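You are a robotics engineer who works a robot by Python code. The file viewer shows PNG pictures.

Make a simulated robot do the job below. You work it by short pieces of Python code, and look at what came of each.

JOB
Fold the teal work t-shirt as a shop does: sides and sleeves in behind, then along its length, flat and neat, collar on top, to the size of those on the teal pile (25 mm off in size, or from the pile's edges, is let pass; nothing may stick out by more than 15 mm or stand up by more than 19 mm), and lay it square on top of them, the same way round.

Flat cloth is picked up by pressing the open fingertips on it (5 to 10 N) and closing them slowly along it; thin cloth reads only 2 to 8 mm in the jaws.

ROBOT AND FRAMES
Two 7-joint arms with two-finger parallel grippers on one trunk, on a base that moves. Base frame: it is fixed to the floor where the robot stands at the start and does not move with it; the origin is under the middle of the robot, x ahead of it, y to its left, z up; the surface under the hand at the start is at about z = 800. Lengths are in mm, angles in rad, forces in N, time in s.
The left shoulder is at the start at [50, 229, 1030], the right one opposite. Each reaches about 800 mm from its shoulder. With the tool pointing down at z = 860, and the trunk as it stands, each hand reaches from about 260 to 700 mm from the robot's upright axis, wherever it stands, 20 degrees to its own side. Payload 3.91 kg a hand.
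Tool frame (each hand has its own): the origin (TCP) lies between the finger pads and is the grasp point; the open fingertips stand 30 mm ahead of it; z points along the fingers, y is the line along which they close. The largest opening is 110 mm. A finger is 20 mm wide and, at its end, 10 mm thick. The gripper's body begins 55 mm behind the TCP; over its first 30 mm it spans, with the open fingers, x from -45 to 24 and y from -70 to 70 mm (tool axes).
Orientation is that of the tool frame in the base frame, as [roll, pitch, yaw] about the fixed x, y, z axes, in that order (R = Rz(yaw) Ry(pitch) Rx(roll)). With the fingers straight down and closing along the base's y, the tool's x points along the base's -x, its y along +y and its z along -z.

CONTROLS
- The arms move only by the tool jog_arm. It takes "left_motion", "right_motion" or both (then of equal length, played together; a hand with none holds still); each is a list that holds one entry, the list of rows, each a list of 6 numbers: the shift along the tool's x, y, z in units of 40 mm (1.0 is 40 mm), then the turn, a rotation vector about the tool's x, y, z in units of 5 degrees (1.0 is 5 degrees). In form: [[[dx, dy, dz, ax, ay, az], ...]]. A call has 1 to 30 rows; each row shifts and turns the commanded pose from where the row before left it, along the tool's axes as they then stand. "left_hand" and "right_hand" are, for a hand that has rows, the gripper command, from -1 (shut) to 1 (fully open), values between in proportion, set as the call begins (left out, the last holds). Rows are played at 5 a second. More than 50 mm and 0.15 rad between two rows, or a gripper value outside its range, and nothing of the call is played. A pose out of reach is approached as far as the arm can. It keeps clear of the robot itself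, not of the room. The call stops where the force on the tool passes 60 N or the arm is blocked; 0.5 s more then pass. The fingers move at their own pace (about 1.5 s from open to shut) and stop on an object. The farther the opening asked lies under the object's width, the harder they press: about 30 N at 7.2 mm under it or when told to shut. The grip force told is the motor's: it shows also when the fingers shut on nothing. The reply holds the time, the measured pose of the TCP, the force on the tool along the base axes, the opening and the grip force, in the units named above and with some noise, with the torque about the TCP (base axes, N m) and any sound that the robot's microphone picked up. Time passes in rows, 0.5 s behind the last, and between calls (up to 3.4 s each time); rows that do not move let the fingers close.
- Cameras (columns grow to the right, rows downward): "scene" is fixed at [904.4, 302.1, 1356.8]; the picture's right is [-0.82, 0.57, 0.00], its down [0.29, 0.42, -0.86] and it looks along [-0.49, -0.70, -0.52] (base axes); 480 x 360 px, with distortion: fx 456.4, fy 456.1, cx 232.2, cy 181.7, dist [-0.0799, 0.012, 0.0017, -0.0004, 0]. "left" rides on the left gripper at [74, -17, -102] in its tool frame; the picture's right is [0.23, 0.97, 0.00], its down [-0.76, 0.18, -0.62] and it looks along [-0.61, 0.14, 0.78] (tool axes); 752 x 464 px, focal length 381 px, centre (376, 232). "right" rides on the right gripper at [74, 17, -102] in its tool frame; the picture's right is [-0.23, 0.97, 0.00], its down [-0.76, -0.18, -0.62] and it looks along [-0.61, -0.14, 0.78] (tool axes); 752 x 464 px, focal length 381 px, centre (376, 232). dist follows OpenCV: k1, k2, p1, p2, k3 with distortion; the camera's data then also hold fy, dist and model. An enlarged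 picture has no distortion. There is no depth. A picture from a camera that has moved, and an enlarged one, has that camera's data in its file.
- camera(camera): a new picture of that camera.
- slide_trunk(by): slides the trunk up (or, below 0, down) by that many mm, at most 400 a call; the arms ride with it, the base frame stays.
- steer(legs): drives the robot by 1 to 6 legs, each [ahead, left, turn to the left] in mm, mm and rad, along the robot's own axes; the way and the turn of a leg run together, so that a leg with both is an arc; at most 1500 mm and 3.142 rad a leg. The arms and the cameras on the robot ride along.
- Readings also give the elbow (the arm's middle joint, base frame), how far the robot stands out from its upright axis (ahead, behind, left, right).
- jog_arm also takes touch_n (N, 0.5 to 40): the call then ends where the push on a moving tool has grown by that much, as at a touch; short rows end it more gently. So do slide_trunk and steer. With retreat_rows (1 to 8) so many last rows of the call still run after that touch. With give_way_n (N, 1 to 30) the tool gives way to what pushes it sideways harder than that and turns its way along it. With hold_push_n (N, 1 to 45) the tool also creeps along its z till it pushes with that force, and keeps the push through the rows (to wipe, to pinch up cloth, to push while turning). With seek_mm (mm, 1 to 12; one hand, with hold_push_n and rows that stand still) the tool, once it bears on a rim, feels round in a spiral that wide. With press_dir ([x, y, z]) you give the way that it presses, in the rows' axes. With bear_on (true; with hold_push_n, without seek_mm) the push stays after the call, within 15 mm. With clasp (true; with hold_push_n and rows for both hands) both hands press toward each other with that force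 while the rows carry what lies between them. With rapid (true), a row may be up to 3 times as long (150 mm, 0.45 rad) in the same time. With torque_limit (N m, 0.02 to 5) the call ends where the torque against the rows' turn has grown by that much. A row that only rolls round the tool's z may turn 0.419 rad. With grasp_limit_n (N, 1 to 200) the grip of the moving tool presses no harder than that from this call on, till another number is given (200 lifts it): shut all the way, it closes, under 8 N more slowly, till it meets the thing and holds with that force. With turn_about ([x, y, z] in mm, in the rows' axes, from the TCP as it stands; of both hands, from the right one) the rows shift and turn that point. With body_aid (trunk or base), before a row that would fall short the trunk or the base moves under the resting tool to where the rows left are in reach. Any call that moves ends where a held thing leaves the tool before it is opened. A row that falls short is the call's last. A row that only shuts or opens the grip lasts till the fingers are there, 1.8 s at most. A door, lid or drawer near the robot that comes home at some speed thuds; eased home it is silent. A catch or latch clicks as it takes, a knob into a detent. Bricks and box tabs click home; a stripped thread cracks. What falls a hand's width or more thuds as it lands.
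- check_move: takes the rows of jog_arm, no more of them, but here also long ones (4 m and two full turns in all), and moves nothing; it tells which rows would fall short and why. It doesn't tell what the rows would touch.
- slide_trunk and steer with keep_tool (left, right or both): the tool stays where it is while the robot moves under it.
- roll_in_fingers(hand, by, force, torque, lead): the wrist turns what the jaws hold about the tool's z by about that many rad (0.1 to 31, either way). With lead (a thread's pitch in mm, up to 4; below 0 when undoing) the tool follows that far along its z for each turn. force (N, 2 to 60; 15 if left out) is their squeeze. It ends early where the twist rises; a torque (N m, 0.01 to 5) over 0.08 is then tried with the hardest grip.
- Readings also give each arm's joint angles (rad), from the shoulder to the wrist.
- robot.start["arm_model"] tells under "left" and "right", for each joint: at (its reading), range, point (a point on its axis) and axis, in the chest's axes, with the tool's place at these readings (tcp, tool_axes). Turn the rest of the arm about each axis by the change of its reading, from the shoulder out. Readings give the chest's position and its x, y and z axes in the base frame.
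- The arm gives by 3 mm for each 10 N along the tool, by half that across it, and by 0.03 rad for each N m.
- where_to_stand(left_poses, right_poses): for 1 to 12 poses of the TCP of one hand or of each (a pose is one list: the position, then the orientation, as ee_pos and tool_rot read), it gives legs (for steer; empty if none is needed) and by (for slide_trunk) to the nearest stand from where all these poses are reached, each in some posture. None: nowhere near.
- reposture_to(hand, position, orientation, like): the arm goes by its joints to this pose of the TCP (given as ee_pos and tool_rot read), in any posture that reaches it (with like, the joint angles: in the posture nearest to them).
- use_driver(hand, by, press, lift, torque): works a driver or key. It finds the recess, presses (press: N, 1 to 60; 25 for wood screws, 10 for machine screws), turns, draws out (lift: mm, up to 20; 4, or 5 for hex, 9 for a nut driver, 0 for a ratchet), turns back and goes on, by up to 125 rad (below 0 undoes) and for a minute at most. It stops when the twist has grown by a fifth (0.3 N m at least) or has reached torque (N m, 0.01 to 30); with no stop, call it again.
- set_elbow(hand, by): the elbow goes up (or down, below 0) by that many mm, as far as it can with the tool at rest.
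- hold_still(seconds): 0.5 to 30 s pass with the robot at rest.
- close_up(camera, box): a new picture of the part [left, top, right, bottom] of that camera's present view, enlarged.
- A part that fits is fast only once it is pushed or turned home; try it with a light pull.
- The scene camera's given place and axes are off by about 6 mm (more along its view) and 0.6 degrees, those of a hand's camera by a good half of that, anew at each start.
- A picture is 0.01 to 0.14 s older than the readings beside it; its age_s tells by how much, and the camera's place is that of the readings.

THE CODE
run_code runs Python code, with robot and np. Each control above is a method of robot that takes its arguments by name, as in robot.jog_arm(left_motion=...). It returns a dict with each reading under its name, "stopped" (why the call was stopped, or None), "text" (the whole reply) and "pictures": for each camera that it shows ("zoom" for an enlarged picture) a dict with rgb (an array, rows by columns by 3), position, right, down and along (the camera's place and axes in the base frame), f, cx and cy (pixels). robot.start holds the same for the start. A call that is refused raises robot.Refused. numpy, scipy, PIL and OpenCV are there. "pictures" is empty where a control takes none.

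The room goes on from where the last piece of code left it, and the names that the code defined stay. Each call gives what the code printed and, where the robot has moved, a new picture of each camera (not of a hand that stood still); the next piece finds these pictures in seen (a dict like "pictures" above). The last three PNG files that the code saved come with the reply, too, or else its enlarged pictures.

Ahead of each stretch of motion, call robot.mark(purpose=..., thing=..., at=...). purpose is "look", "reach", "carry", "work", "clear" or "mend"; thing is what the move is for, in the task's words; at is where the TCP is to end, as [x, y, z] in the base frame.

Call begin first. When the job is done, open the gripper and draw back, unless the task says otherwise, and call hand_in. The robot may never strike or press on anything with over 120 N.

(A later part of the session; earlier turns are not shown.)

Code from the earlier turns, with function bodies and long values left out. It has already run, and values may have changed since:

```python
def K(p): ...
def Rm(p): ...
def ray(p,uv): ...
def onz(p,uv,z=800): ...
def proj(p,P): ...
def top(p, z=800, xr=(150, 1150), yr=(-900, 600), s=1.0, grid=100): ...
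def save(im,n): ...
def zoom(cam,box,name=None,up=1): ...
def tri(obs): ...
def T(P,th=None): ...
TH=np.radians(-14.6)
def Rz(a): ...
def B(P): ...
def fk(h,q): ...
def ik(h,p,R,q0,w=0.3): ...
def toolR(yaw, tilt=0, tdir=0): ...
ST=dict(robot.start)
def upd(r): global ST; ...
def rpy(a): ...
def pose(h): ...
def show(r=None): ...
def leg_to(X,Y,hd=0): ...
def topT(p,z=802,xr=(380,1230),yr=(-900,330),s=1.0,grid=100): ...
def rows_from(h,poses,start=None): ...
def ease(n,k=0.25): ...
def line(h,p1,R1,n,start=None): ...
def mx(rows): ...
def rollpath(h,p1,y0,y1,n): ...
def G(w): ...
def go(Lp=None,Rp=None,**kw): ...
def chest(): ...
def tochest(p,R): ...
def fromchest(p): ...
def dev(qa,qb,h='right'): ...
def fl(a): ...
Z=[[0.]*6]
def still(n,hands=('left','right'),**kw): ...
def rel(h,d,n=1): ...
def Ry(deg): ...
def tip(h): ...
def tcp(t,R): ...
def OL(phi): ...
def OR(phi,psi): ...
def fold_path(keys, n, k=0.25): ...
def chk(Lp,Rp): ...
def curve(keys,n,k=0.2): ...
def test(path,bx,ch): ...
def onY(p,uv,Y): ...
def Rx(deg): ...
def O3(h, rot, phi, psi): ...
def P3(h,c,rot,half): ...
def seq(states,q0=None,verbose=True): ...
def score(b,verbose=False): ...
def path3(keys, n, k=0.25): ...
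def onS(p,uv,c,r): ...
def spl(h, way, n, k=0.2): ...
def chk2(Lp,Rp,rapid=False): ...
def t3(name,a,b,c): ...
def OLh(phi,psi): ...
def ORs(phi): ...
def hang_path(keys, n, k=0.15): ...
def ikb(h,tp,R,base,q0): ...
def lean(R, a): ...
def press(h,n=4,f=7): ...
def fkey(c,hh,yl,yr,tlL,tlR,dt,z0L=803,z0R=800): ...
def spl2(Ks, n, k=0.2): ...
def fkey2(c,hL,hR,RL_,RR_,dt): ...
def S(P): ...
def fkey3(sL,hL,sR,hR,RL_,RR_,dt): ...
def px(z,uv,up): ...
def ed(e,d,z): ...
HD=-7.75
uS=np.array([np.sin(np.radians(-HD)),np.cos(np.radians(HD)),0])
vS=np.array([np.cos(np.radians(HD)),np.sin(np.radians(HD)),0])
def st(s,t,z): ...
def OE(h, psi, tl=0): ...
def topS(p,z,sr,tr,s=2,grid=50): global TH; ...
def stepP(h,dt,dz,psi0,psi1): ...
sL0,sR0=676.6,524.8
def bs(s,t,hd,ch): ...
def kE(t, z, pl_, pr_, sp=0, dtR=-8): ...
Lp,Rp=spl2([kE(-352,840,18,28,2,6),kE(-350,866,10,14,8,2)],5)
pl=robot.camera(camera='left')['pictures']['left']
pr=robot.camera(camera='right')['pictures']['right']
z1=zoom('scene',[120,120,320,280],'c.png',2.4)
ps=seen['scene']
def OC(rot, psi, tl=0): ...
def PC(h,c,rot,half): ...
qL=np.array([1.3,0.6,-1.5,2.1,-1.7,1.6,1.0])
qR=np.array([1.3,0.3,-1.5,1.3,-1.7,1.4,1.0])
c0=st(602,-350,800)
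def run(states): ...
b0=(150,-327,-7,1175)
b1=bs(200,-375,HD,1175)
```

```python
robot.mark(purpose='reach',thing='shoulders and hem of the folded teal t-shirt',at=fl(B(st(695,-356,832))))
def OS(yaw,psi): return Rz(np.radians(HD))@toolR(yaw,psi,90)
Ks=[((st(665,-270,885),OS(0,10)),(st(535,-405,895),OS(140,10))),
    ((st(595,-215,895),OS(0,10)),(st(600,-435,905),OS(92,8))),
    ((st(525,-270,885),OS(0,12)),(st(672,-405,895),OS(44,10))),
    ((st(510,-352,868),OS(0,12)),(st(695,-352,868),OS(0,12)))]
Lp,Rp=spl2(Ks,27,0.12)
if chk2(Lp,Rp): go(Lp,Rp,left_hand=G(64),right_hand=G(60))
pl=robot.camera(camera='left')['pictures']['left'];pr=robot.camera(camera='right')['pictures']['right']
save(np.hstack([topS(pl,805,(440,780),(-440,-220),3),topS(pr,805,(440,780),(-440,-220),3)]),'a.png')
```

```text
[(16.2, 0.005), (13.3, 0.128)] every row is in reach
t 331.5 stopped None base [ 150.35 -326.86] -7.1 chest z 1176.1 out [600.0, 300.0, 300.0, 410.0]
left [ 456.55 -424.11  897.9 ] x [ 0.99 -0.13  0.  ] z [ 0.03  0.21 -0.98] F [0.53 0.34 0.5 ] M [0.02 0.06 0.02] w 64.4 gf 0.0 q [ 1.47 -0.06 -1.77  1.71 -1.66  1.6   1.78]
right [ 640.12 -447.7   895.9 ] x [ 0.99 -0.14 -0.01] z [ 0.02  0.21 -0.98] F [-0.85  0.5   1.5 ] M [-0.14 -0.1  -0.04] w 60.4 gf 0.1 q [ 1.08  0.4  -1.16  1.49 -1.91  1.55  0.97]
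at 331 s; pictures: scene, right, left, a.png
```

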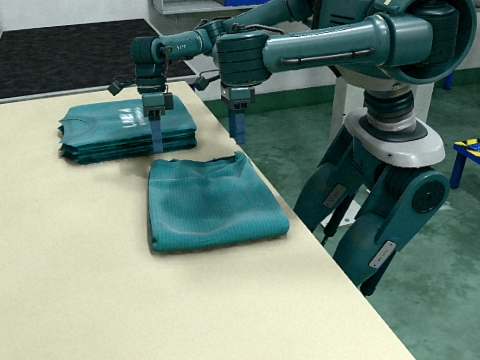

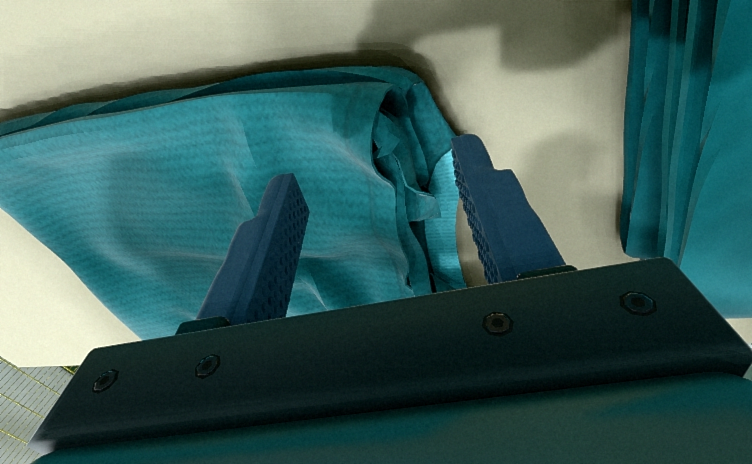

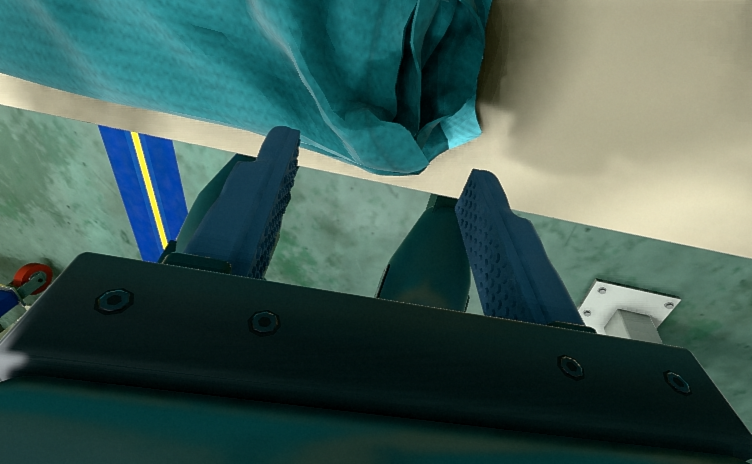

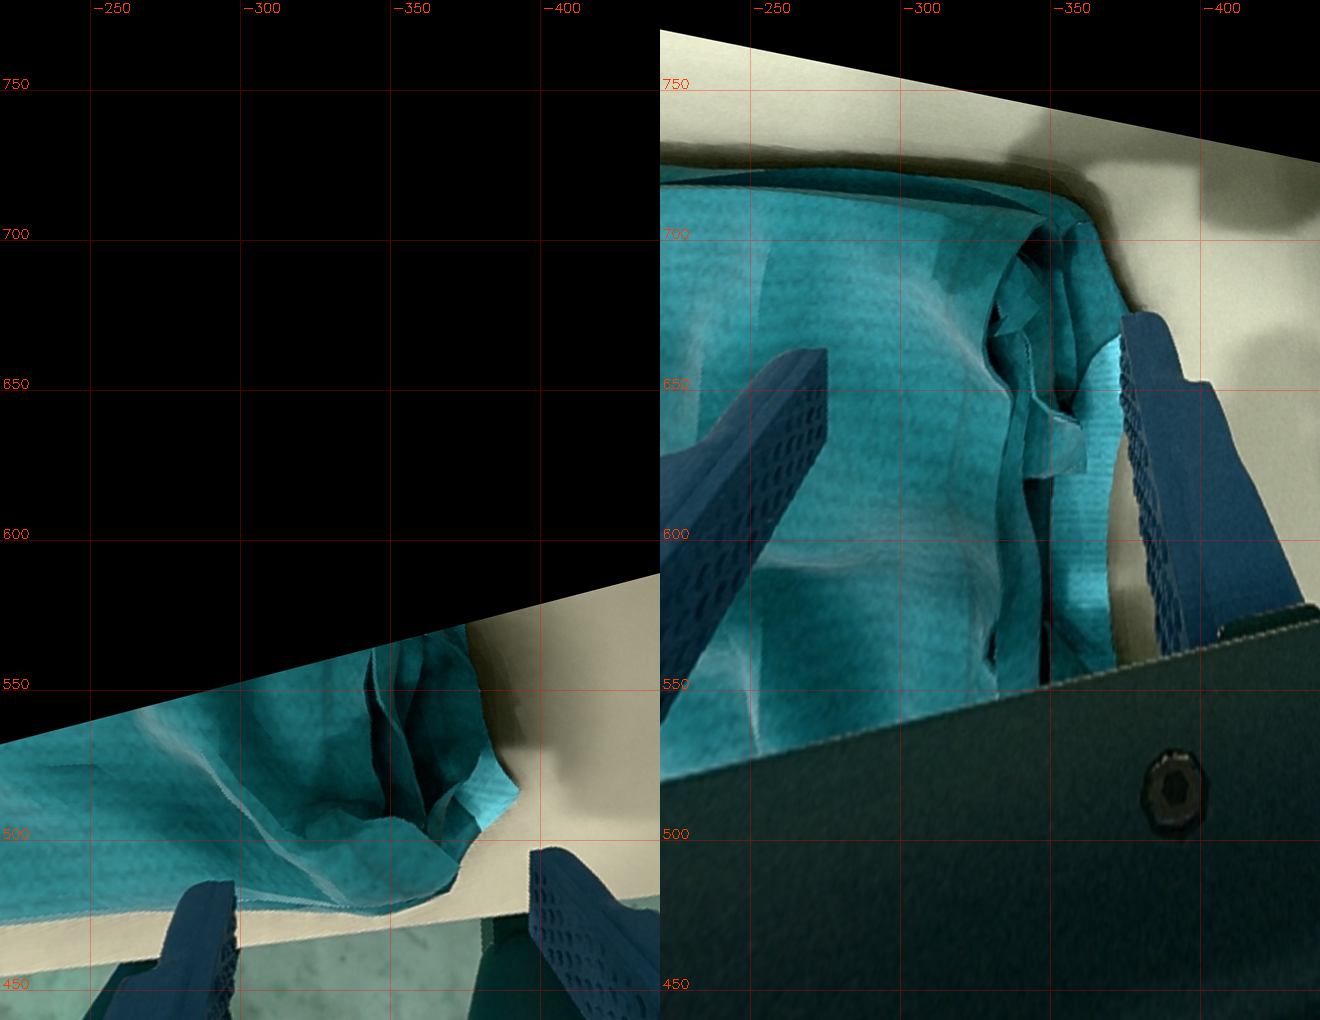

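```python
M0={h:T(np.array(ST[h+'_moment'])) for h in ('left','right')};F0={h:T(np.array(ST[h+'_force'])) for h in ('left','right')}
Lp,Rp=spl2([((st(511,-362,850),OS(0,9)),(st(690,-351,848),OS(0,10))),((st(511,-362,807.5),OS(0,9)),(st(690,-351,805.5),OS(0,10)))],8)
if chk2(Lp,Rp): go(Lp,Rp,left_hand=G(74),right_hand=G(66))
press('left',3,8);press('right',3,8)
def bear(h):
    F=T(np.array(ST[h+'_force']))-F0[h];M=T(np.array(ST[h+'_moment']))-M0[h]
    r=tip(h)-pose(h)[0];Mt=M-np.cross(r/1000,F)
    return round(F[2],1),round(1000*(Mt@vS)/max(F[2],0.5),1),round(F@uS,1)
for h in ('left','right'): print(h,S(tip(h)),tip(h)[2],bear(h))
```

```text
[(10.7, 0.022), (10.7, 0.015)] every row is in reach
t 333.5 stopped None base [ 150.35 -326.86] -7.1 chest z 1176.1 out [600.0, 300.0, 300.0, 400.0]
left [ 456.73 -432.75  837.1 ] x [ 0.99 -0.14 -0.  ] z [ 0.02  0.16 -0.99] F [0.61 0.05 1.1 ] M [0.09 0.06 0.01] w 74.5 gf 0.0 q [ 1.36 -0.07 -1.86  1.63 -1.78  1.47  1.75]
right [ 635.5  -446.22  835.  ] x [ 0.99 -0.13  0.  ] z [ 0.02  0.17 -0.99] F [-0.8 -0.1  1.8] M [-0.07 -0.08 -0.02] w 66.5 gf 0.1 q [ 1.01  0.38 -1.23  1.42 -2.    1.46  0.94]
t 334.3 stopped None base [ 150.35 -326.86] -7.1 chest z 1176.2 out [600.0, 300.0, 300.0, 400.0]
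left [ 456.68 -432.55  835.8 ] x [ 0.99 -0.14  0.  ] z [ 0.02  0.15 -0.99] F [0.56 2.62 8.7 ] M [-0.17  0.11  0.01] w 74.0 gf 0.0 q [ 1.35 -0.07 -1.86  1.63 -1.78  1.47  1.75]
right [ 635.2  -445.88  835.3 ] x [ 0.99 -0.13  0.  ] z [ 0.02  0.17 -0.99] F [-0.63  0.04  1.6 ] M [-0.08 -0.07 -0.02] w 66.5 gf 0.1 q [ 1.01  0.38 -1.23  1.42 -2.    1.46  0.94]
t 335.1 stopped None base [ 150.35 -326.86] -7.1 chest z 1176.0 out [600.0, 300.0, 300.0, 400.0]
left [ 456.65 -432.46  835.7 ] x [ 0.99 -0.14  0.  ] z [ 0.02  0.15 -0.99] F [1.19 2.17 7.1 ] M [-0.11  0.09  0.03] w 74.0 gf 0.1 q [ 1.35 -0.07 -1.86  1.63 -1.78  1.47  1.75]
right [ 635.18 -445.79  833.9 ] x [ 0.99 -0.13  0.  ] z [ 0.03  0.17 -0.99] F [-1.53 -0.09  7.7 ] M [-0.33  0.03 -0.02] w 66.3 gf 0.0 q [ 1.    0.38 -1.23  1.42 -2.    1.45  0.94]
left [[ 510.87 -362.34]] 806.0532247374017 (np.float64(6.6), np.float64(-32.0), np.float64(1.9))
right [[ 689.57 -350.97]] 804.3357066968817 (np.float64(6.2), np.float64(-34.7), np.float64(-0.7))
at 335 s; pictures: scene, right, left
```

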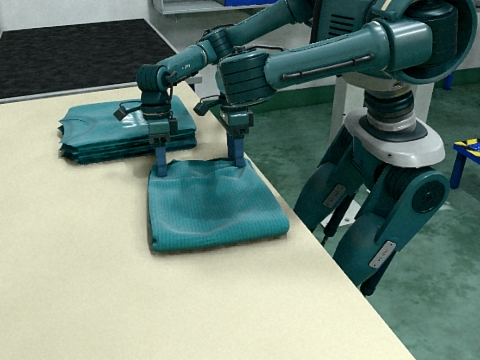

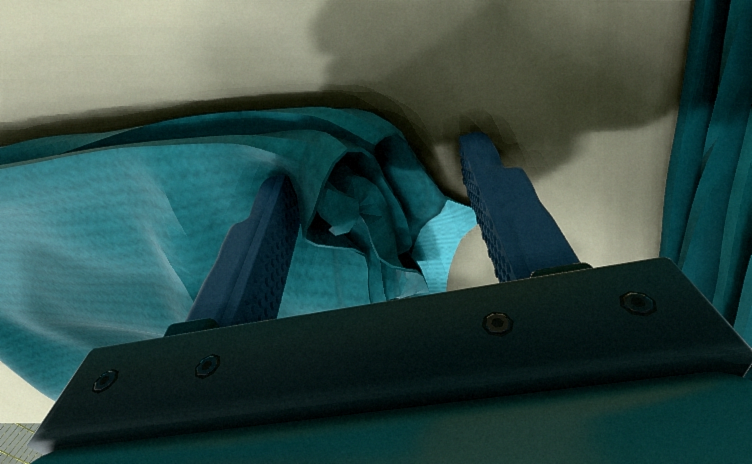

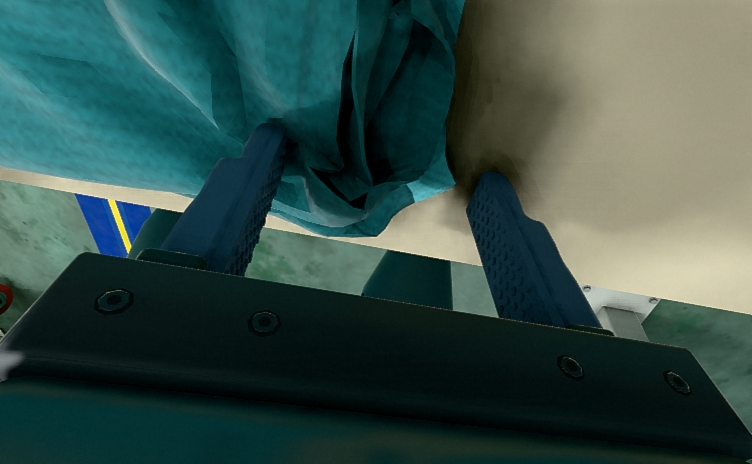

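```python
pL,pR=9,10
for wl,wr,nl,nr in [(62,55,9.8,11),(50,44,11.6,13),(38,33,14.5,16),(27,23,17,18)]:
    dl=(ST['left_grip_width']-wl)/2;dr=(ST['right_grip_width']-wr)/2
    a=rows_from('left',stepP('left',min(dl,6),-0.2,pL,nl));b=rows_from('right',stepP('right',min(dr,5.5),-0.2,pR,nr));pL,pR=nl,nr
    upd(robot.jog_arm(left_motion=[a],right_motion=[b],left_hand=G(wl),right_hand=G(wr)))
    print(bear('left'),bear('right'),ST['left_grip_width'],ST['right_grip_width'])
upd(robot.jog_arm(left_motion=[rel('left',uS*7+[0,0,-0.5])+Z*3],right_motion=[rel('right',uS*6+[0,0,-0.5])+Z*3],left_hand=-1,right_hand=-1));show()
print(S(tip('left')),tip('left')[2],S(tip('right')),tip('right')[2])
z1=zoom('scene',[120,120,320,280],'c.png',2.4)
```

```text
(np.float64(5.3), np.float64(-34.7), np.float64(-4.6)) (np.float64(6.9), np.float64(-21.8), np.float64(-6.3)) 62.6 55.9
(np.float64(6.6), np.float64(-17.7), np.float64(0.1)) (np.float64(6.9), np.float64(-21.5), np.float64(-6.7)) 50.0 44.7
(np.float64(7.1), np.float64(-17.4), np.float64(-4.0)) (np.float64(7.8), np.float64(-28.3), np.float64(-7.3)) 37.7 32.6
(np.float64(7.5), np.float64(-11.2), np.float64(-1.6)) (np.float64(6.3), np.float64(-11.7), np.float64(-6.6)) 27.4 23.6
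t 339.6 stopped None base [ 150.35 -326.86] -7.1 chest z 1176.0 out [590.0, 300.0, 300.0, 400.0]
left [ 460.81 -405.95  836.7 ] x [ 0.99 -0.14 -0.  ] z [ 0.04  0.3  -0.95] F [ 1.22  2.07 14.8 ] M [0.34 0.06 0.03] w 10.9 gf 30.3 q [ 1.37 -0.08 -1.9   1.62 -1.73  1.57  1.74]
right [ 637.59 -422.11  832.9 ] x [ 0.99 -0.13  0.  ] z [ 0.04  0.31 -0.95] F [-3.06 -2.14  9.7 ] M [-0.09 -0.01  0.  ] w 8.2 gf 16.6 q [ 0.96  0.37 -1.18  1.41 -1.96  1.35  0.9 ]
[[ 511.31 -331.02]] 808.1081014402808 [[ 688.73 -322.85]] 804.4193235404017
at 340 s; pictures: scene, right, left, c.png
```

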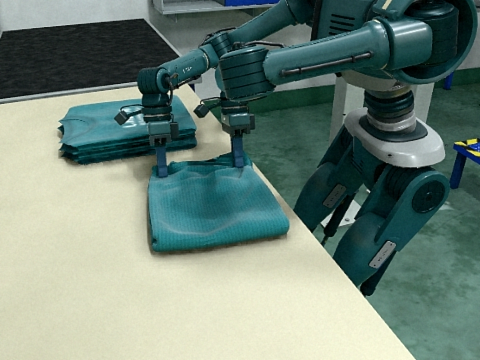

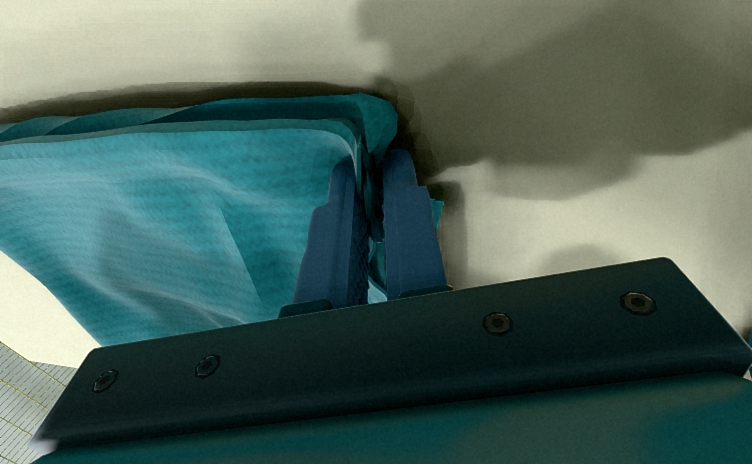

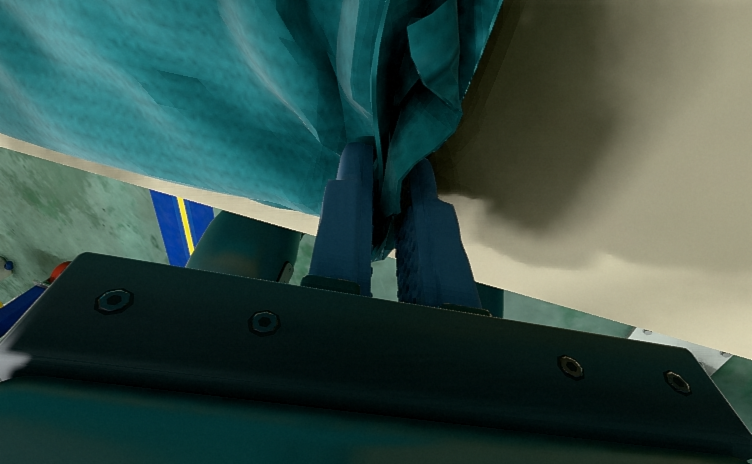

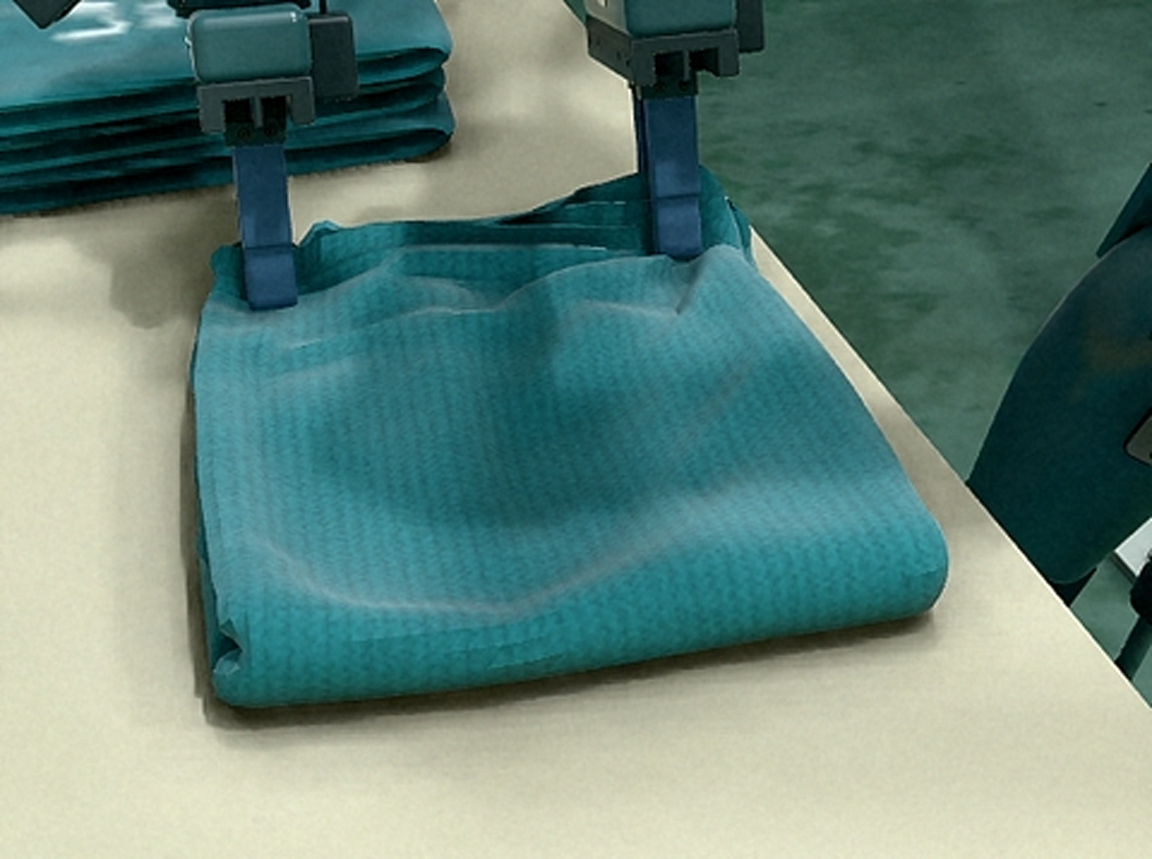

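```python
qL=np.array(ST['left_joint angles']);qR=np.array(ST['right_joint angles'])
def run(states,half=90):
    q={'left':qL,'right':qR}
    for base,c,rot,psi in states:
        for h in ('left','right'):
            q[h],e,el=ikb(h,PC(h,c,rot,half),OC(rot,psi),base,q[h]);print(h[0],np.round(base),np.round(c),rot,psi,q[h],e,el)
bA=(150,-327,-7,1175);bB=(150,-327,-7,1290)
run([(bA,st(600,-290,1020),HD,0),(bB,st(600,-290,1135),HD,0),(bB,[520,-372,1170],-50,-10),(bB,[490,-369,1178],-97,-18),
     ((185,-682,0,1290),[515,-682,1160],-90,-18),((185,-682,0,1290),[640,-682,1120],-90,-15),((185,-682,0,1290),[700,-682,1040],-90,-10),((185,-682,0,1290),[790,-682,885],-90,-10),((185,-682,0,1170),[720,-682,990],-90,-5),((185,-682,0,1170),[790,-682,885],-90,0),((185,-682,0,1130),[790,-682,885],-90,5)])
```

```text
l [ 150 -327   -7 1175] [ 555. -368. 1020.] -7.75 0 [ 1.67  0.32 -1.44  2.05 -1.41  1.67  1.73] 0.0 [ 534.  -65. 1207.]
r [ 150 -327   -7 1175] [ 555. -368. 1020.] -7.75 0 [ 1.44  0.1  -1.16  1.3  -1.82  1.92  1.14] 0.0 [ 477. -610. 1143.]
l [ 150 -327   -7 1290] [ 555. -368. 1135.] -7.75 0 [ 1.67  0.32 -1.44  2.05 -1.41  1.67  1.73] 0.0 [ 534.  -65. 1322.]
r [ 150 -327   -7 1290] [ 555. -368. 1135.] -7.75 0 [ 1.44  0.1  -1.16  1.3  -1.82  1.92  1.14] 0.0 [ 477. -610. 1258.]
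l [ 150 -327   -7 1290] [ 520 -372 1170] -50 -10 [ 1.57  0.56 -1.22  2.13 -1.27  1.73  0.88] 0.0 [ 517.    7. 1297.]
r [ 150 -327   -7 1290] [ 520 -372 1170] -50 -10 [ 1.63  0.3  -1.34  1.53 -1.45  1.98  2.01] 0.0 [ 462. -669. 1312.]
l [ 150 -327   -7 1290] [ 490 -369 1178] -97 -18 [ 1.51  0.49 -1.18  1.85 -1.18  1.98 -0.09] 0.0 [ 523.  -10. 1281.]
r [ 150 -327   -7 1290] [ 490 -369 1178] -97 -18 [ 1.71  0.54 -1.42  1.85 -1.08  1.81  2.97] 0.0 [ 425. -736. 1331.]
l [ 185 -682    0 1290] [ 515 -682 1160] -90 -18 [ 1.48  0.51 -1.2   1.92 -1.21  1.94 -0.06] 0.0 [ 513. -317. 1271.]
r [ 185 -682    0 1290] [ 515 -682 1160] -90 -18 [ 1.75  0.57 -1.52  1.92 -1.07  1.72  2.97] 0.0 [  503. -1060.  1340.]
l [ 185 -682    0 1290] [ 640 -682 1120] -90 -15 [ 1.49  0.4  -1.31  1.44 -1.44  1.91 -0.48] 0.0 [ 528. -351. 1271.]
r [ 185 -682    0 1290] [ 640 -682 1120] -90 -15 [ 1.69  0.42 -1.61  1.44 -1.24  1.73  2.62] 0.0 [  525. -1018.  1323.]
l [ 185 -682    0 1290] [ 700 -682 1040] -90 -10 [ 1.41  0.32 -1.41  1.22 -1.62  1.73 -0.68] 0.0 [ 532. -373. 1245.]
r [ 185 -682    0 1290] [ 700 -682 1040] -90 -10 [ 1.57  0.33 -1.69  1.22 -1.39  1.57  2.45] 0.0 [ 535. -991. 1288.]
l [ 185 -682    0 1290] [ 790 -682  885] -90 -10 [ 1.26 -0.16 -1.51  0.13 -1.67  1.38 -1.28] 19.3 [ 524. -521. 1197.]
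r [ 185 -682    0 1290] [ 790 -682  885] -90 -10 [ 1.27 -0.16 -1.73  0.13 -1.45  1.36  1.86] 19.3 [ 524. -843. 1197.]
l [ 185 -682    0 1170] [ 720 -682  990] -90 -5 [ 1.56  0.32 -1.43  1.21 -1.56  1.76 -0.67] 0.0 [ 536. -374. 1171.]
r [ 185 -682    0 1170] [ 720 -682  990] -90 -5 [ 1.7   0.32 -1.66  1.21 -1.37  1.63  2.45] 0.0 [ 533. -991. 1206.]
l [ 185 -682    0 1170] [ 790 -682  885] -90 0 [ 1.43  0.16 -1.52  0.82 -1.69  1.5  -0.91] 0.0 [ 542. -424. 1128.]
r [ 185 -682    0 1170] [ 790 -682  885] -90 0 [ 1.52  0.15 -1.73  0.82 -1.49  1.41  2.23] 0.0 [ 544. -938. 1151.]
l [ 185 -682    0 1130] [ 790 -682  885] -90 5 [ 1.49  0.24 -1.5   1.   -1.72  1.51 -0.81] 0.0 [ 540. -399. 1107.]
r [ 185 -682    0 1130] [ 790 -682  885] -90 5 [ 1.6   0.23 -1.73  1.   -1.53  1.4   2.34] 0.0 [ 541. -963. 1135.]
at 340 s; pictures: none, as the robot has not moved
```

```python
show()
def kC(c,rot,psi,half=91,dL=0):
    R=OC(rot,psi);u=Rz(np.radians(rot))@np.array([0,1.,0])
    return (PC('left',c,rot,half)+u*dL,R),(PC('right',c,rot,half),R)
robot.mark(purpose='carry',thing='folded teal t-shirt, onto the teal pile',at=fl(B([790,-682,915])))
Lp,Rp=spl2([kC(st(600,-316,835),HD,16,90,-6),kC(st(600,-295,920),HD,8,91,-2),kC(st(600,-285,1025),HD,0,92,0)],14)
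if chk2(Lp,Rp): go(Lp,Rp)
z1=zoom('scene',[100,40,360,280],'c.png',2.4)
```

```text
t 339.6 stopped None base [ 150.35 -326.86] -7.1 chest z 1176.0 out [590.0, 300.0, 300.0, 400.0]
left [ 460.81 -405.95  836.7 ] x [ 0.99 -0.14 -0.  ] z [ 0.04  0.3  -0.95] F [ 1.22  2.07 14.8 ] M [0.34 0.06 0.03] w 10.9 gf 30.3 q [ 1.37 -0.08 -1.9   1.62 -1.73  1.57  1.74]
right [ 637.59 -422.11  832.9 ] x [ 0.99 -0.13  0.  ] z [ 0.04  0.31 -0.95] F [-3.06 -2.14  9.7 ] M [-0.09 -0.01  0.  ] w 8.2 gf 16.6 q [ 0.96  0.37 -1.18  1.41 -1.96  1.35  0.9 ]
[(19.2, 0.029), (19.2, 0.029)] every row is in reach
t 342.9 stopped None base [ 150.35 -326.86] -7.1 chest z 1175.3 out [600.0, 300.0, 370.0, 320.0]
left [ 465.34 -349.18 1048.5 ] x [ 0.99 -0.14 -0.01] z [-0.01 -0.01 -1.  ] F [ 1.52  0.5  -0.1 ] M [ 0.08  0.01 -0.01] w 9.2 gf 25.7 q [ 1.69  0.34 -1.46  2.08 -1.4   1.64  1.74]
right [ 648.73 -375.6  1049.8 ] x [ 0.99 -0.14  0.  ] z [-0.   -0.01 -1.  ] F [-1.89  0.13  1.2 ] M [-0.01 -0.07 -0.01] w 7.3 gf 13.6 q [ 1.59  0.13 -1.38  1.28 -1.61  1.76  1.17]
at 343 s; pictures: scene, right, left, c.png
```

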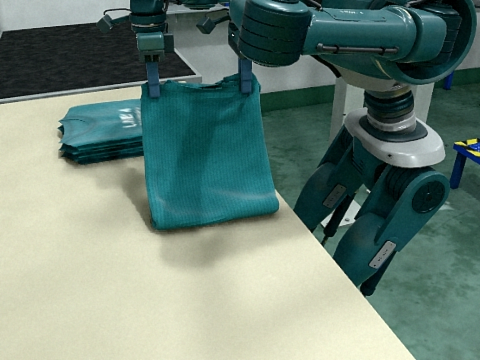

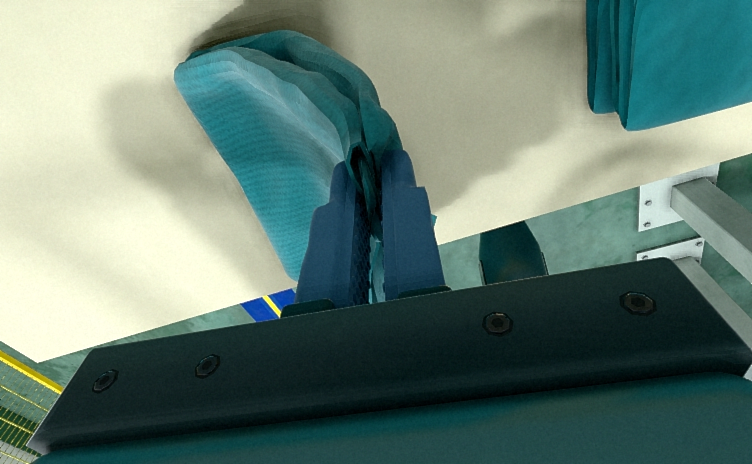

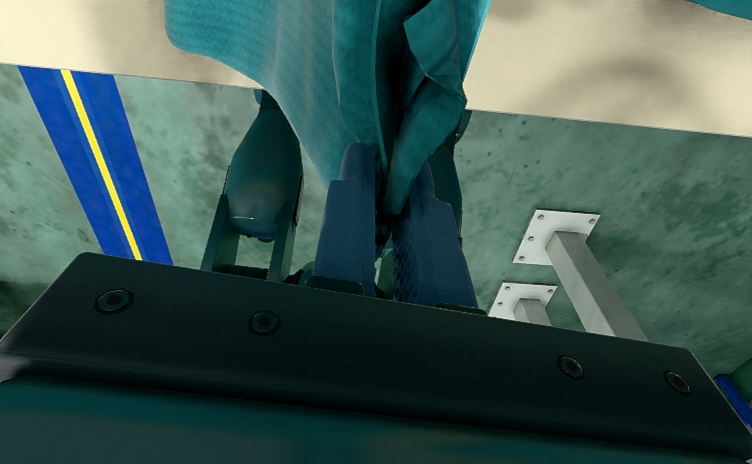

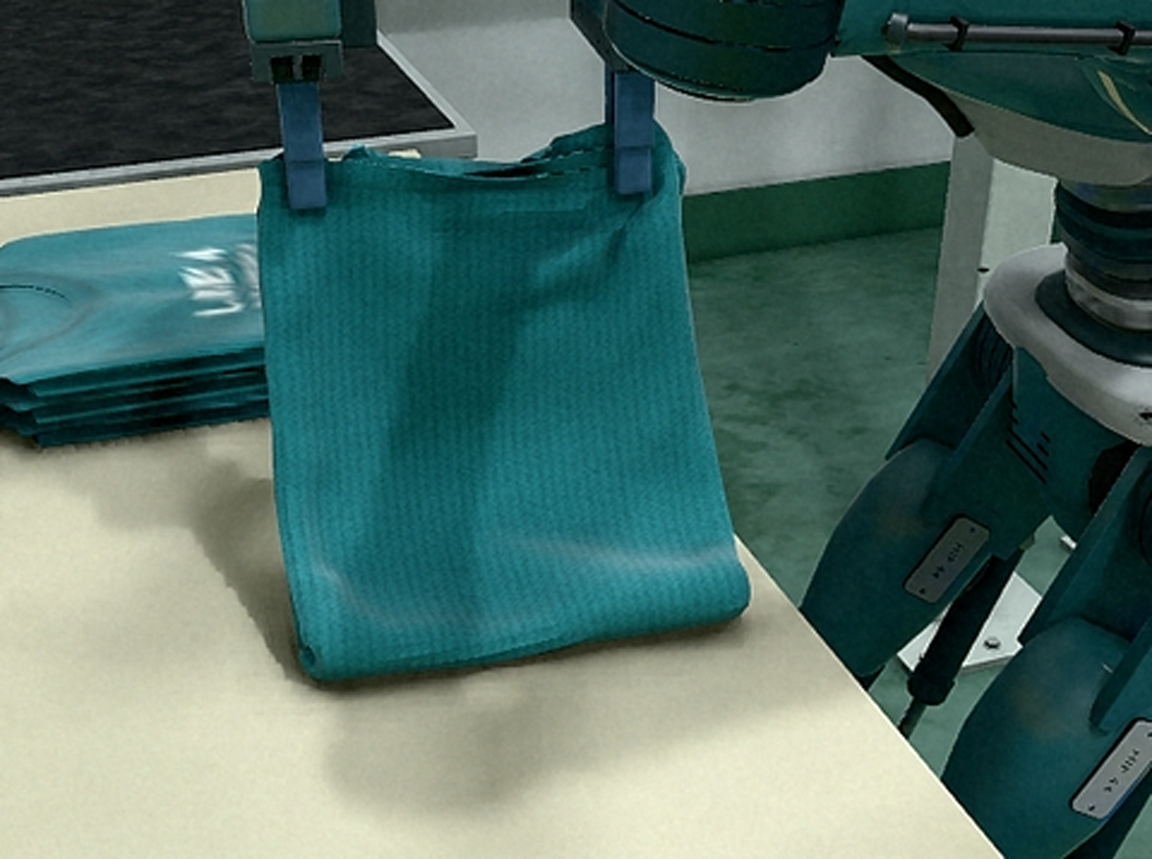

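```python
upd(robot.slide_trunk(by=115));show()
Lp,Rp=spl2([kC([535,-368,1165],-45,-8,91.5),kC([512,-372,1180],-90,-18,91.5)],16)
if chk2(Lp,Rp): go(Lp,Rp)
z1=zoom('scene',[120,0,340,220],'c.png',2.4)
```

```text
t 348.4 stopped None base [ 150.35 -326.86] -7.1 chest z 1281.4 out [600.0, 300.0, 370.0, 320.0]
left [ 465.73 -348.66 1154.9 ] x [ 0.99 -0.14 -0.01] z [-0.01 -0.01 -1.  ] F [ 1.38  0.26 -0.2 ] M [0.1  0.01 0.  ] w 9.2 gf 26.7 q [ 1.69  0.34 -1.46  2.08 -1.39  1.64  1.74]
right [ 648.74 -374.88 1156.4 ] x [ 0.99 -0.14  0.  ] z [-0.   -0.01 -1.  ] F [-1.7   0.18  1.  ] M [-0.03 -0.07 -0.01] w 7.3 gf 13.9 q [ 1.59  0.13 -1.39  1.28 -1.6   1.76  1.17]
[(11.3, 0.108), (13.9, 0.108)] every row is in reach
t 352.3 stopped None base [ 150.35 -326.86] -7.1 chest z 1283.3 out [490.0, 300.0, 440.0, 420.0]
left [ 520.62 -279.7  1209.4 ] x [ 0. -1.  0.] z [-0.3  -0.01 -0.95] F [ 0.08 -0.29  0.  ] M [ 0.05 -0.06  0.1 ] w 8.8 gf 24.2 q [ 1.72  0.56 -1.41  1.84 -1.06  1.79 -0.07]
right [ 520.8  -463.28 1210.2 ] x [-0. -1.  0.] z [-0.31 -0.   -0.95] F [-0.61 -0.05  0.4 ] M [ 0.06 -0.11  0.01] w 7.1 gf 13.0 q [ 1.96  0.49 -1.72  1.72 -0.95  1.71  2.67]
at 352 s; pictures: scene, right, left, c.png
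```

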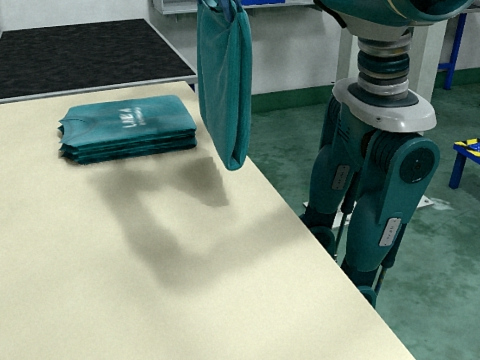

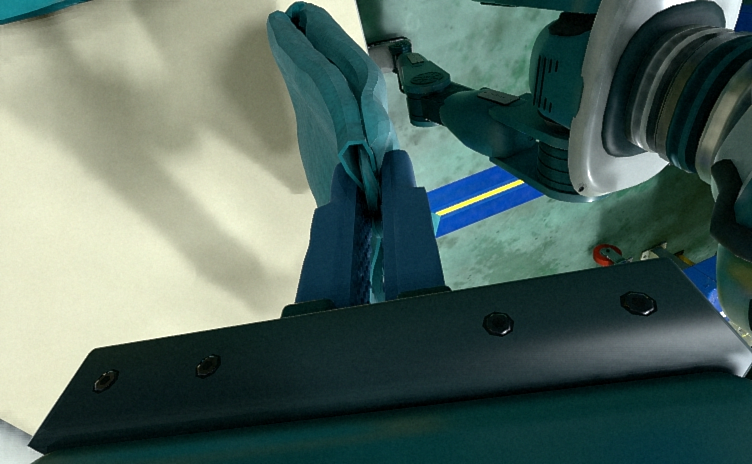

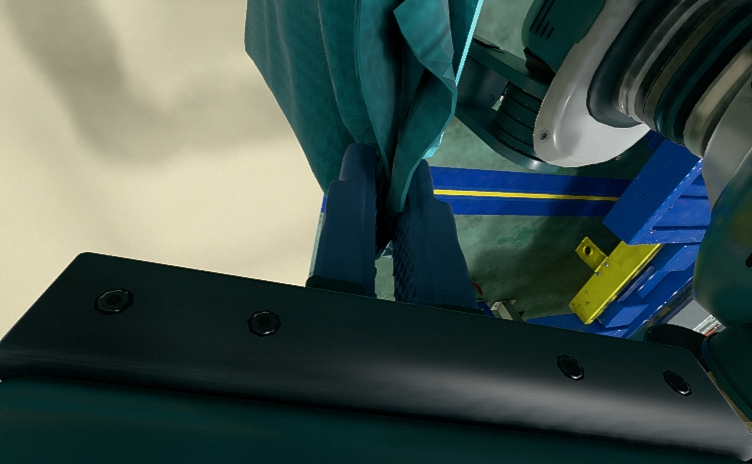

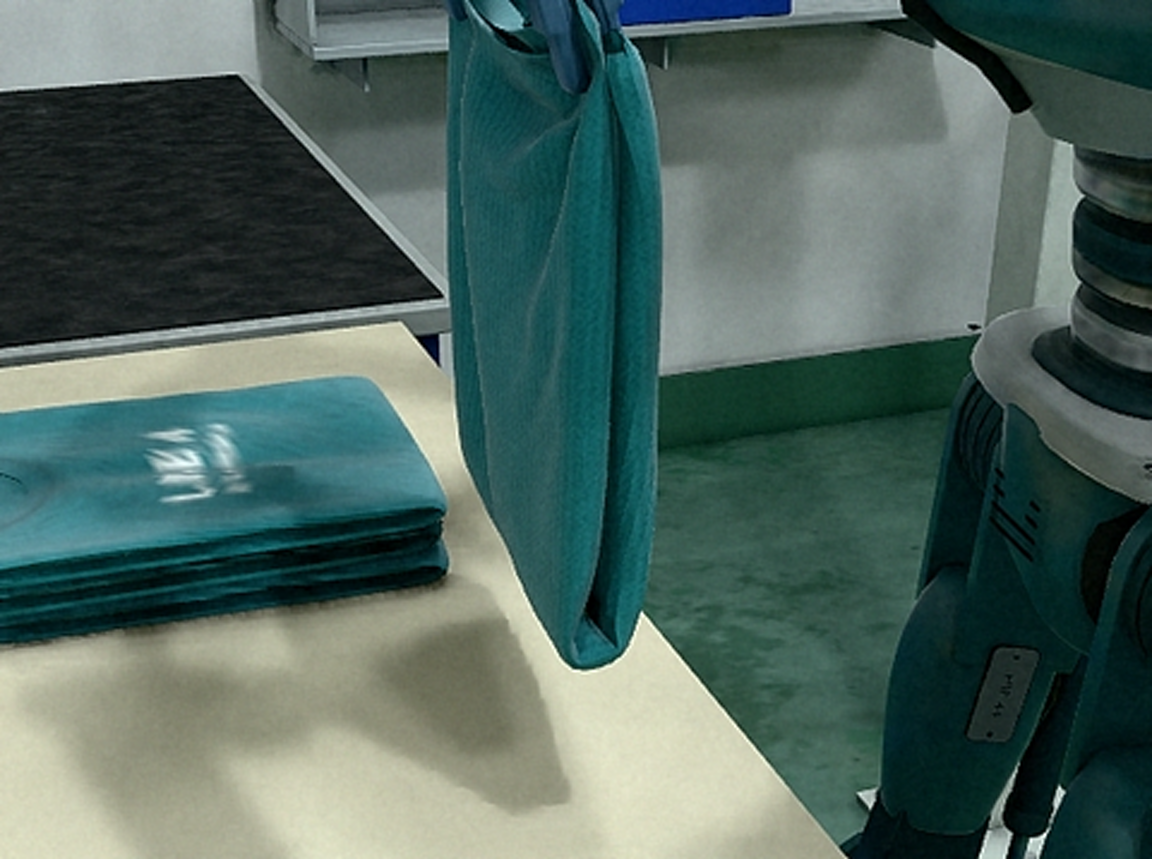

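```python
ps=seen['scene'];pr=seen['right'];pl=seen['left']
for Y in (-240,-250): print('left bottom corner',onY(z1,np.array([587,668])/2.4,Y),onY(z1,np.array([[560,620],[640,610]])/2.4,Y))
print('right bottom',onY(z1,np.array([[490,510]])/2.4,-505))
print(tip('left'),tip('right'))
```

```text
left bottom corner [[ 520.06 -240.    896.67]] [[ 535.02 -240.    928.25]
 [ 490.31 -240.    926.06]]
left bottom corner [[ 516.39 -250.    890.62]] [[ 531.55 -250.    922.61]
 [ 486.25 -250.    920.4 ]]
right bottom [[ 491.68 -505.    870.56]]
[ 511.5  -279.89 1180.82] [ 511.57 -463.31 1181.65]
at 352 s; pictures: none, as the robot has not moved
```

```python
r=upd(robot.steer(legs=[leg_to(137,-632,-7.1)]));show()
print(tip('left'),tip('right'))
pl=robot.camera(camera='left')['pictures']['left'];pr=robot.camera(camera='right')['pictures']['right']
z1=zoom('scene',[50,0,260,180],'c.png',2.4)
save(np.hstack([topT(pl,858,(420,900),(-900,-450),1.6,50),topT(pr,858,(420,900),(-900,-450),1.6,50)]),'a.png')
```

```text
t 356.3 stopped None base [ 140.99 -630.52] -7.5 chest z 1283.5 out [490.0, 300.0, 440.0, 420.0]
left [ 505.33 -592.76 1209.3 ] x [-0. -1.  0.] z [-0.3  -0.   -0.95] F [ 0.37 -0.21 -0.4 ] M [0.04 0.   0.1 ] w 8.8 gf 24.9 q [ 1.72  0.56 -1.41  1.84 -1.06  1.79 -0.06]
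right [ 504.81 -775.6  1210.  ] x [-0.01 -1.    0.  ] z [-0.31  0.   -0.95] F [-1.    0.67  0.4 ] M [-0.05 -0.18  0.04] w 7.1 gf 12.4 q [ 1.96  0.48 -1.72  1.72 -0.95  1.71  2.66]
[ 496.25 -592.9  1180.71] [ 495.58 -775.58 1181.45]
at 357 s; pictures: scene, right, left, c.png, a.png
```

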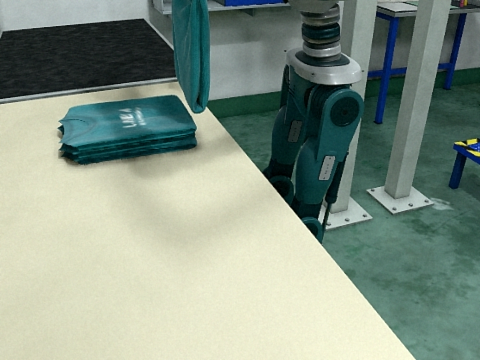

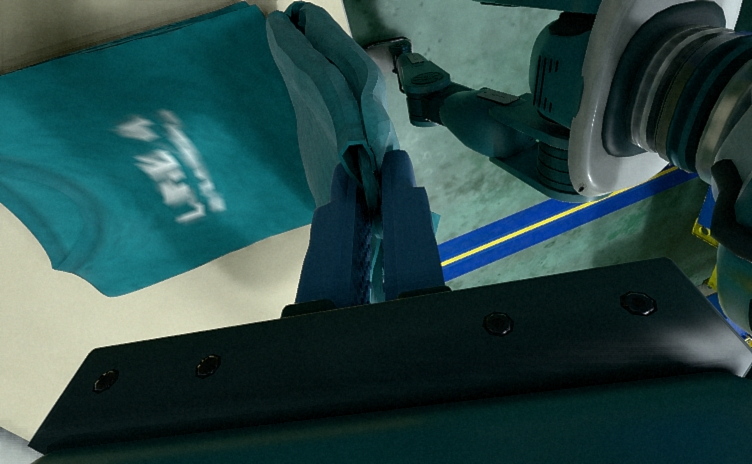

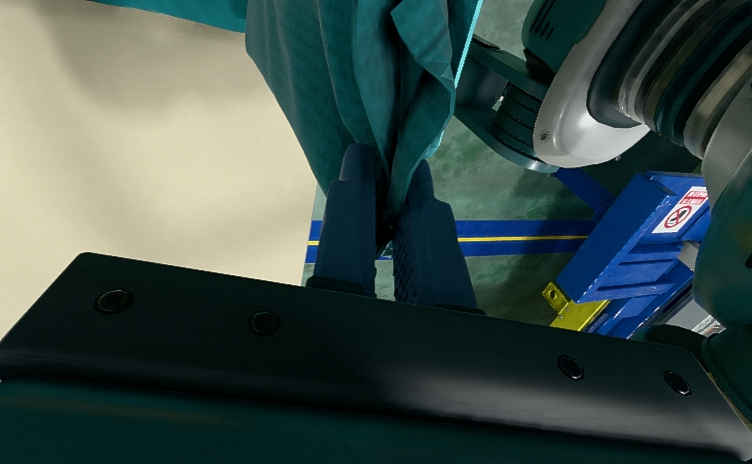

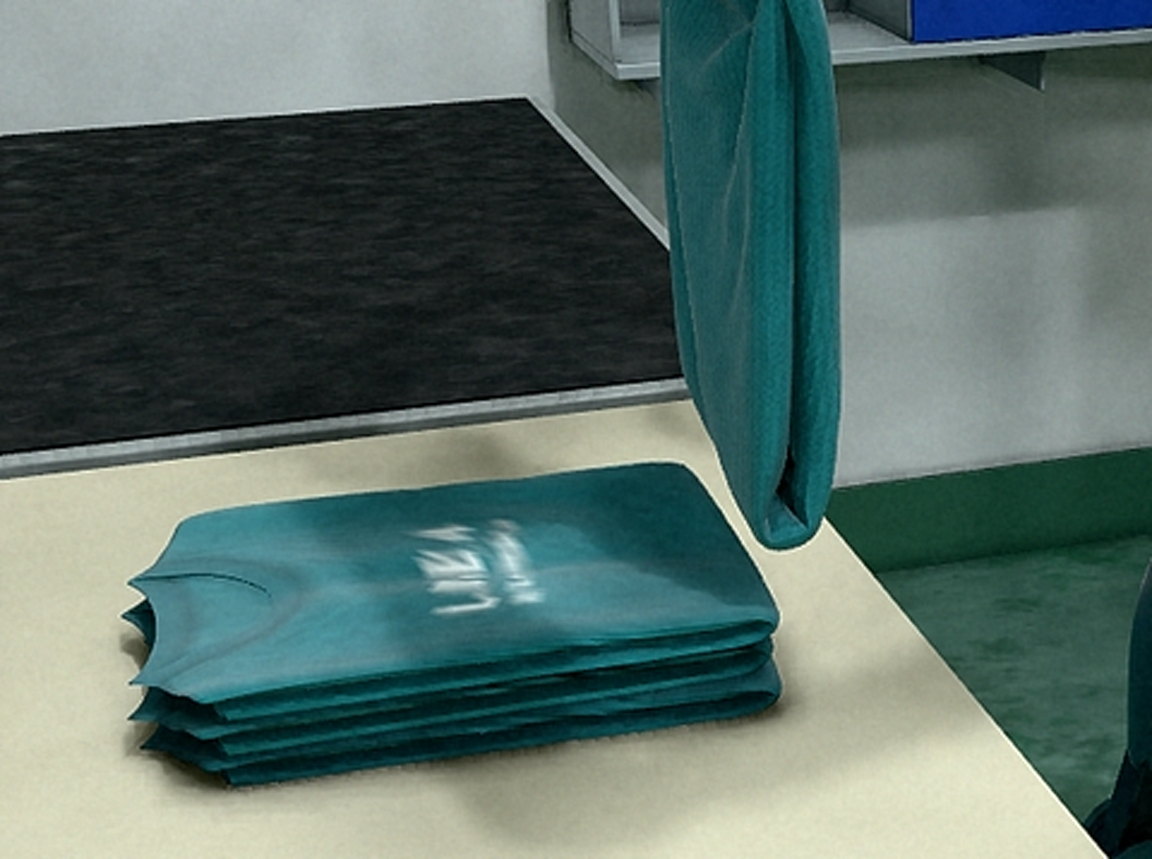

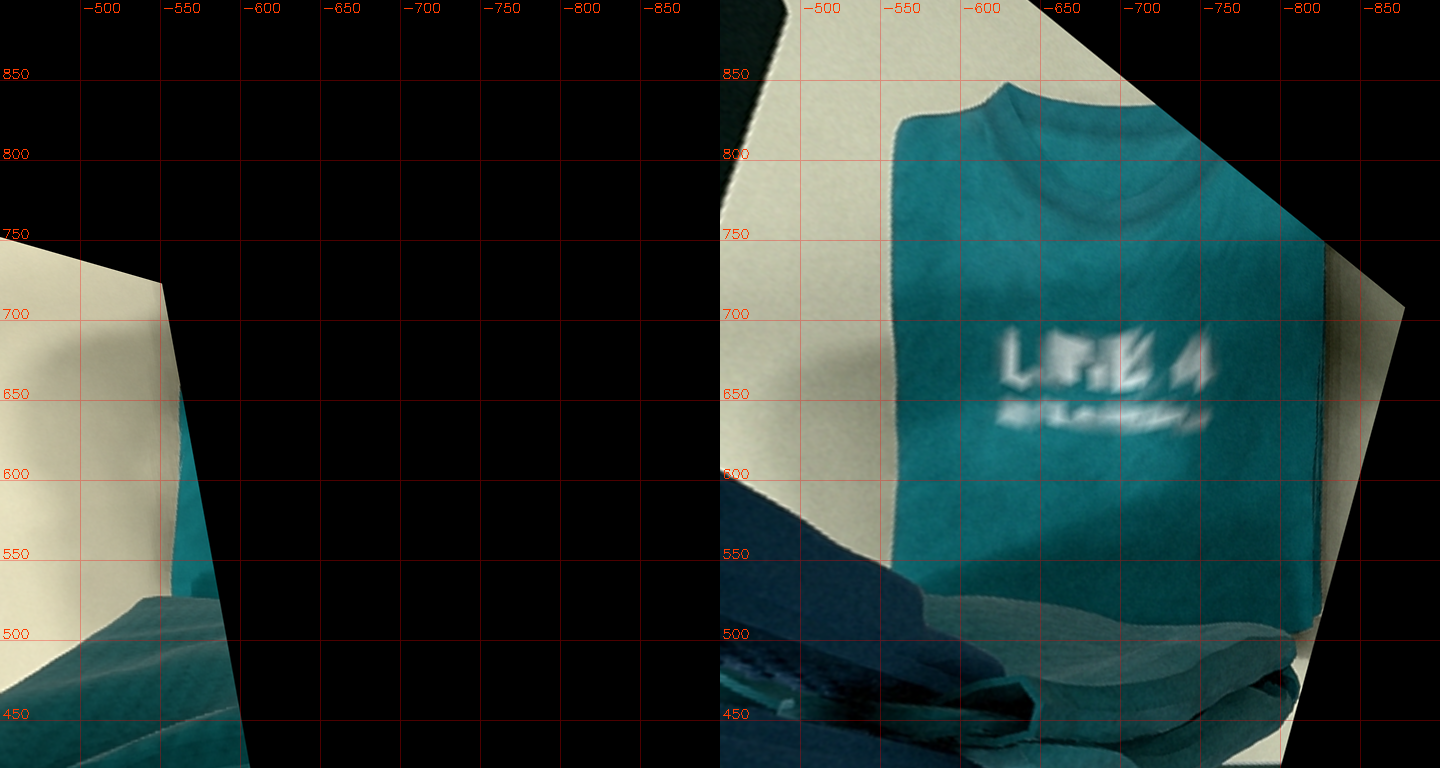

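```python
YC=-691
Lp,Rp=spl2([kC([499,YC+1,1150],-90,-18,91.5),kC([528,YC,1128],-90,-16,91.5)],7)
if chk2(Lp,Rp): go(Lp,Rp)
b=T(np.array(ST['robot x, y, heading'][:2]));hd=np.degrees(ST['robot x, y, heading'][2]-TH)
r=upd(robot.steer(legs=[leg_to(b[0]+62,b[1],hd)]));show()
print(tip('left'),tip('right'))
pl=robot.camera(camera='left')['pictures']['left'];pr=robot.camera(camera='right')['pictures']['right']
z1=zoom('scene',[50,0,260,180],'c.png',2.4)
save(np.hstack([topT(pl,865,(420,900),(-900,-450),1.6,50),topT(pr,865,(420,900),(-900,-450),1.6,50)]),'a.png')
```

```text
[(12.7, 0.011), (12.6, 0.011)] every row is in reach
t 359.4 stopped None base [ 140.94 -630.74] -7.5 chest z 1283.3 out [520.0, 300.0, 430.0, 420.0]
left [ 535.58 -600.18 1156.5 ] x [-0. -1.  0.] z [-0.28  0.   -0.96] F [ 0.37 -0.21 -0.3 ] M [0.07 0.03 0.09] w 8.8 gf 24.4 q [ 1.64  0.54 -1.47  1.77 -1.21  1.74 -0.16]
right [ 535.44 -783.33 1156.5 ] x [ 0. -1. -0.] z [-0.28  0.   -0.96] F [-0.78  0.21  0.7 ] M [ 0.02 -0.14  0.02] w 7.1 gf 12.6 q [ 1.86  0.47 -1.78  1.66 -1.08  1.63  2.58]
t 361.0 stopped None base [ 200.79 -636.75] -7.9 chest z 1283.3 out [520.0, 300.0, 430.0, 420.0]
left [ 597.87 -600.07 1157.  ] x [-0. -1.  0.] z [-0.28  0.   -0.96] F [ 0.24 -0.14  0.1 ] M [0.03 0.01 0.1 ] w 8.8 gf 24.5 q [ 1.64  0.54 -1.47  1.77 -1.21  1.74 -0.16]
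right [ 597.77 -783.   1157.2 ] x [ 0. -1. -0.] z [-0.28  0.   -0.96] F [-0.87  0.19  0.9 ] M [ 0.   -0.16  0.02] w 7.1 gf 13.2 q [ 1.86  0.47 -1.78  1.65 -1.08  1.63  2.58]
[ 589.53 -600.05 1128.18] [ 589.49 -782.96 1128.37]
at 361 s; pictures: scene, right, left, c.png, a.png
```

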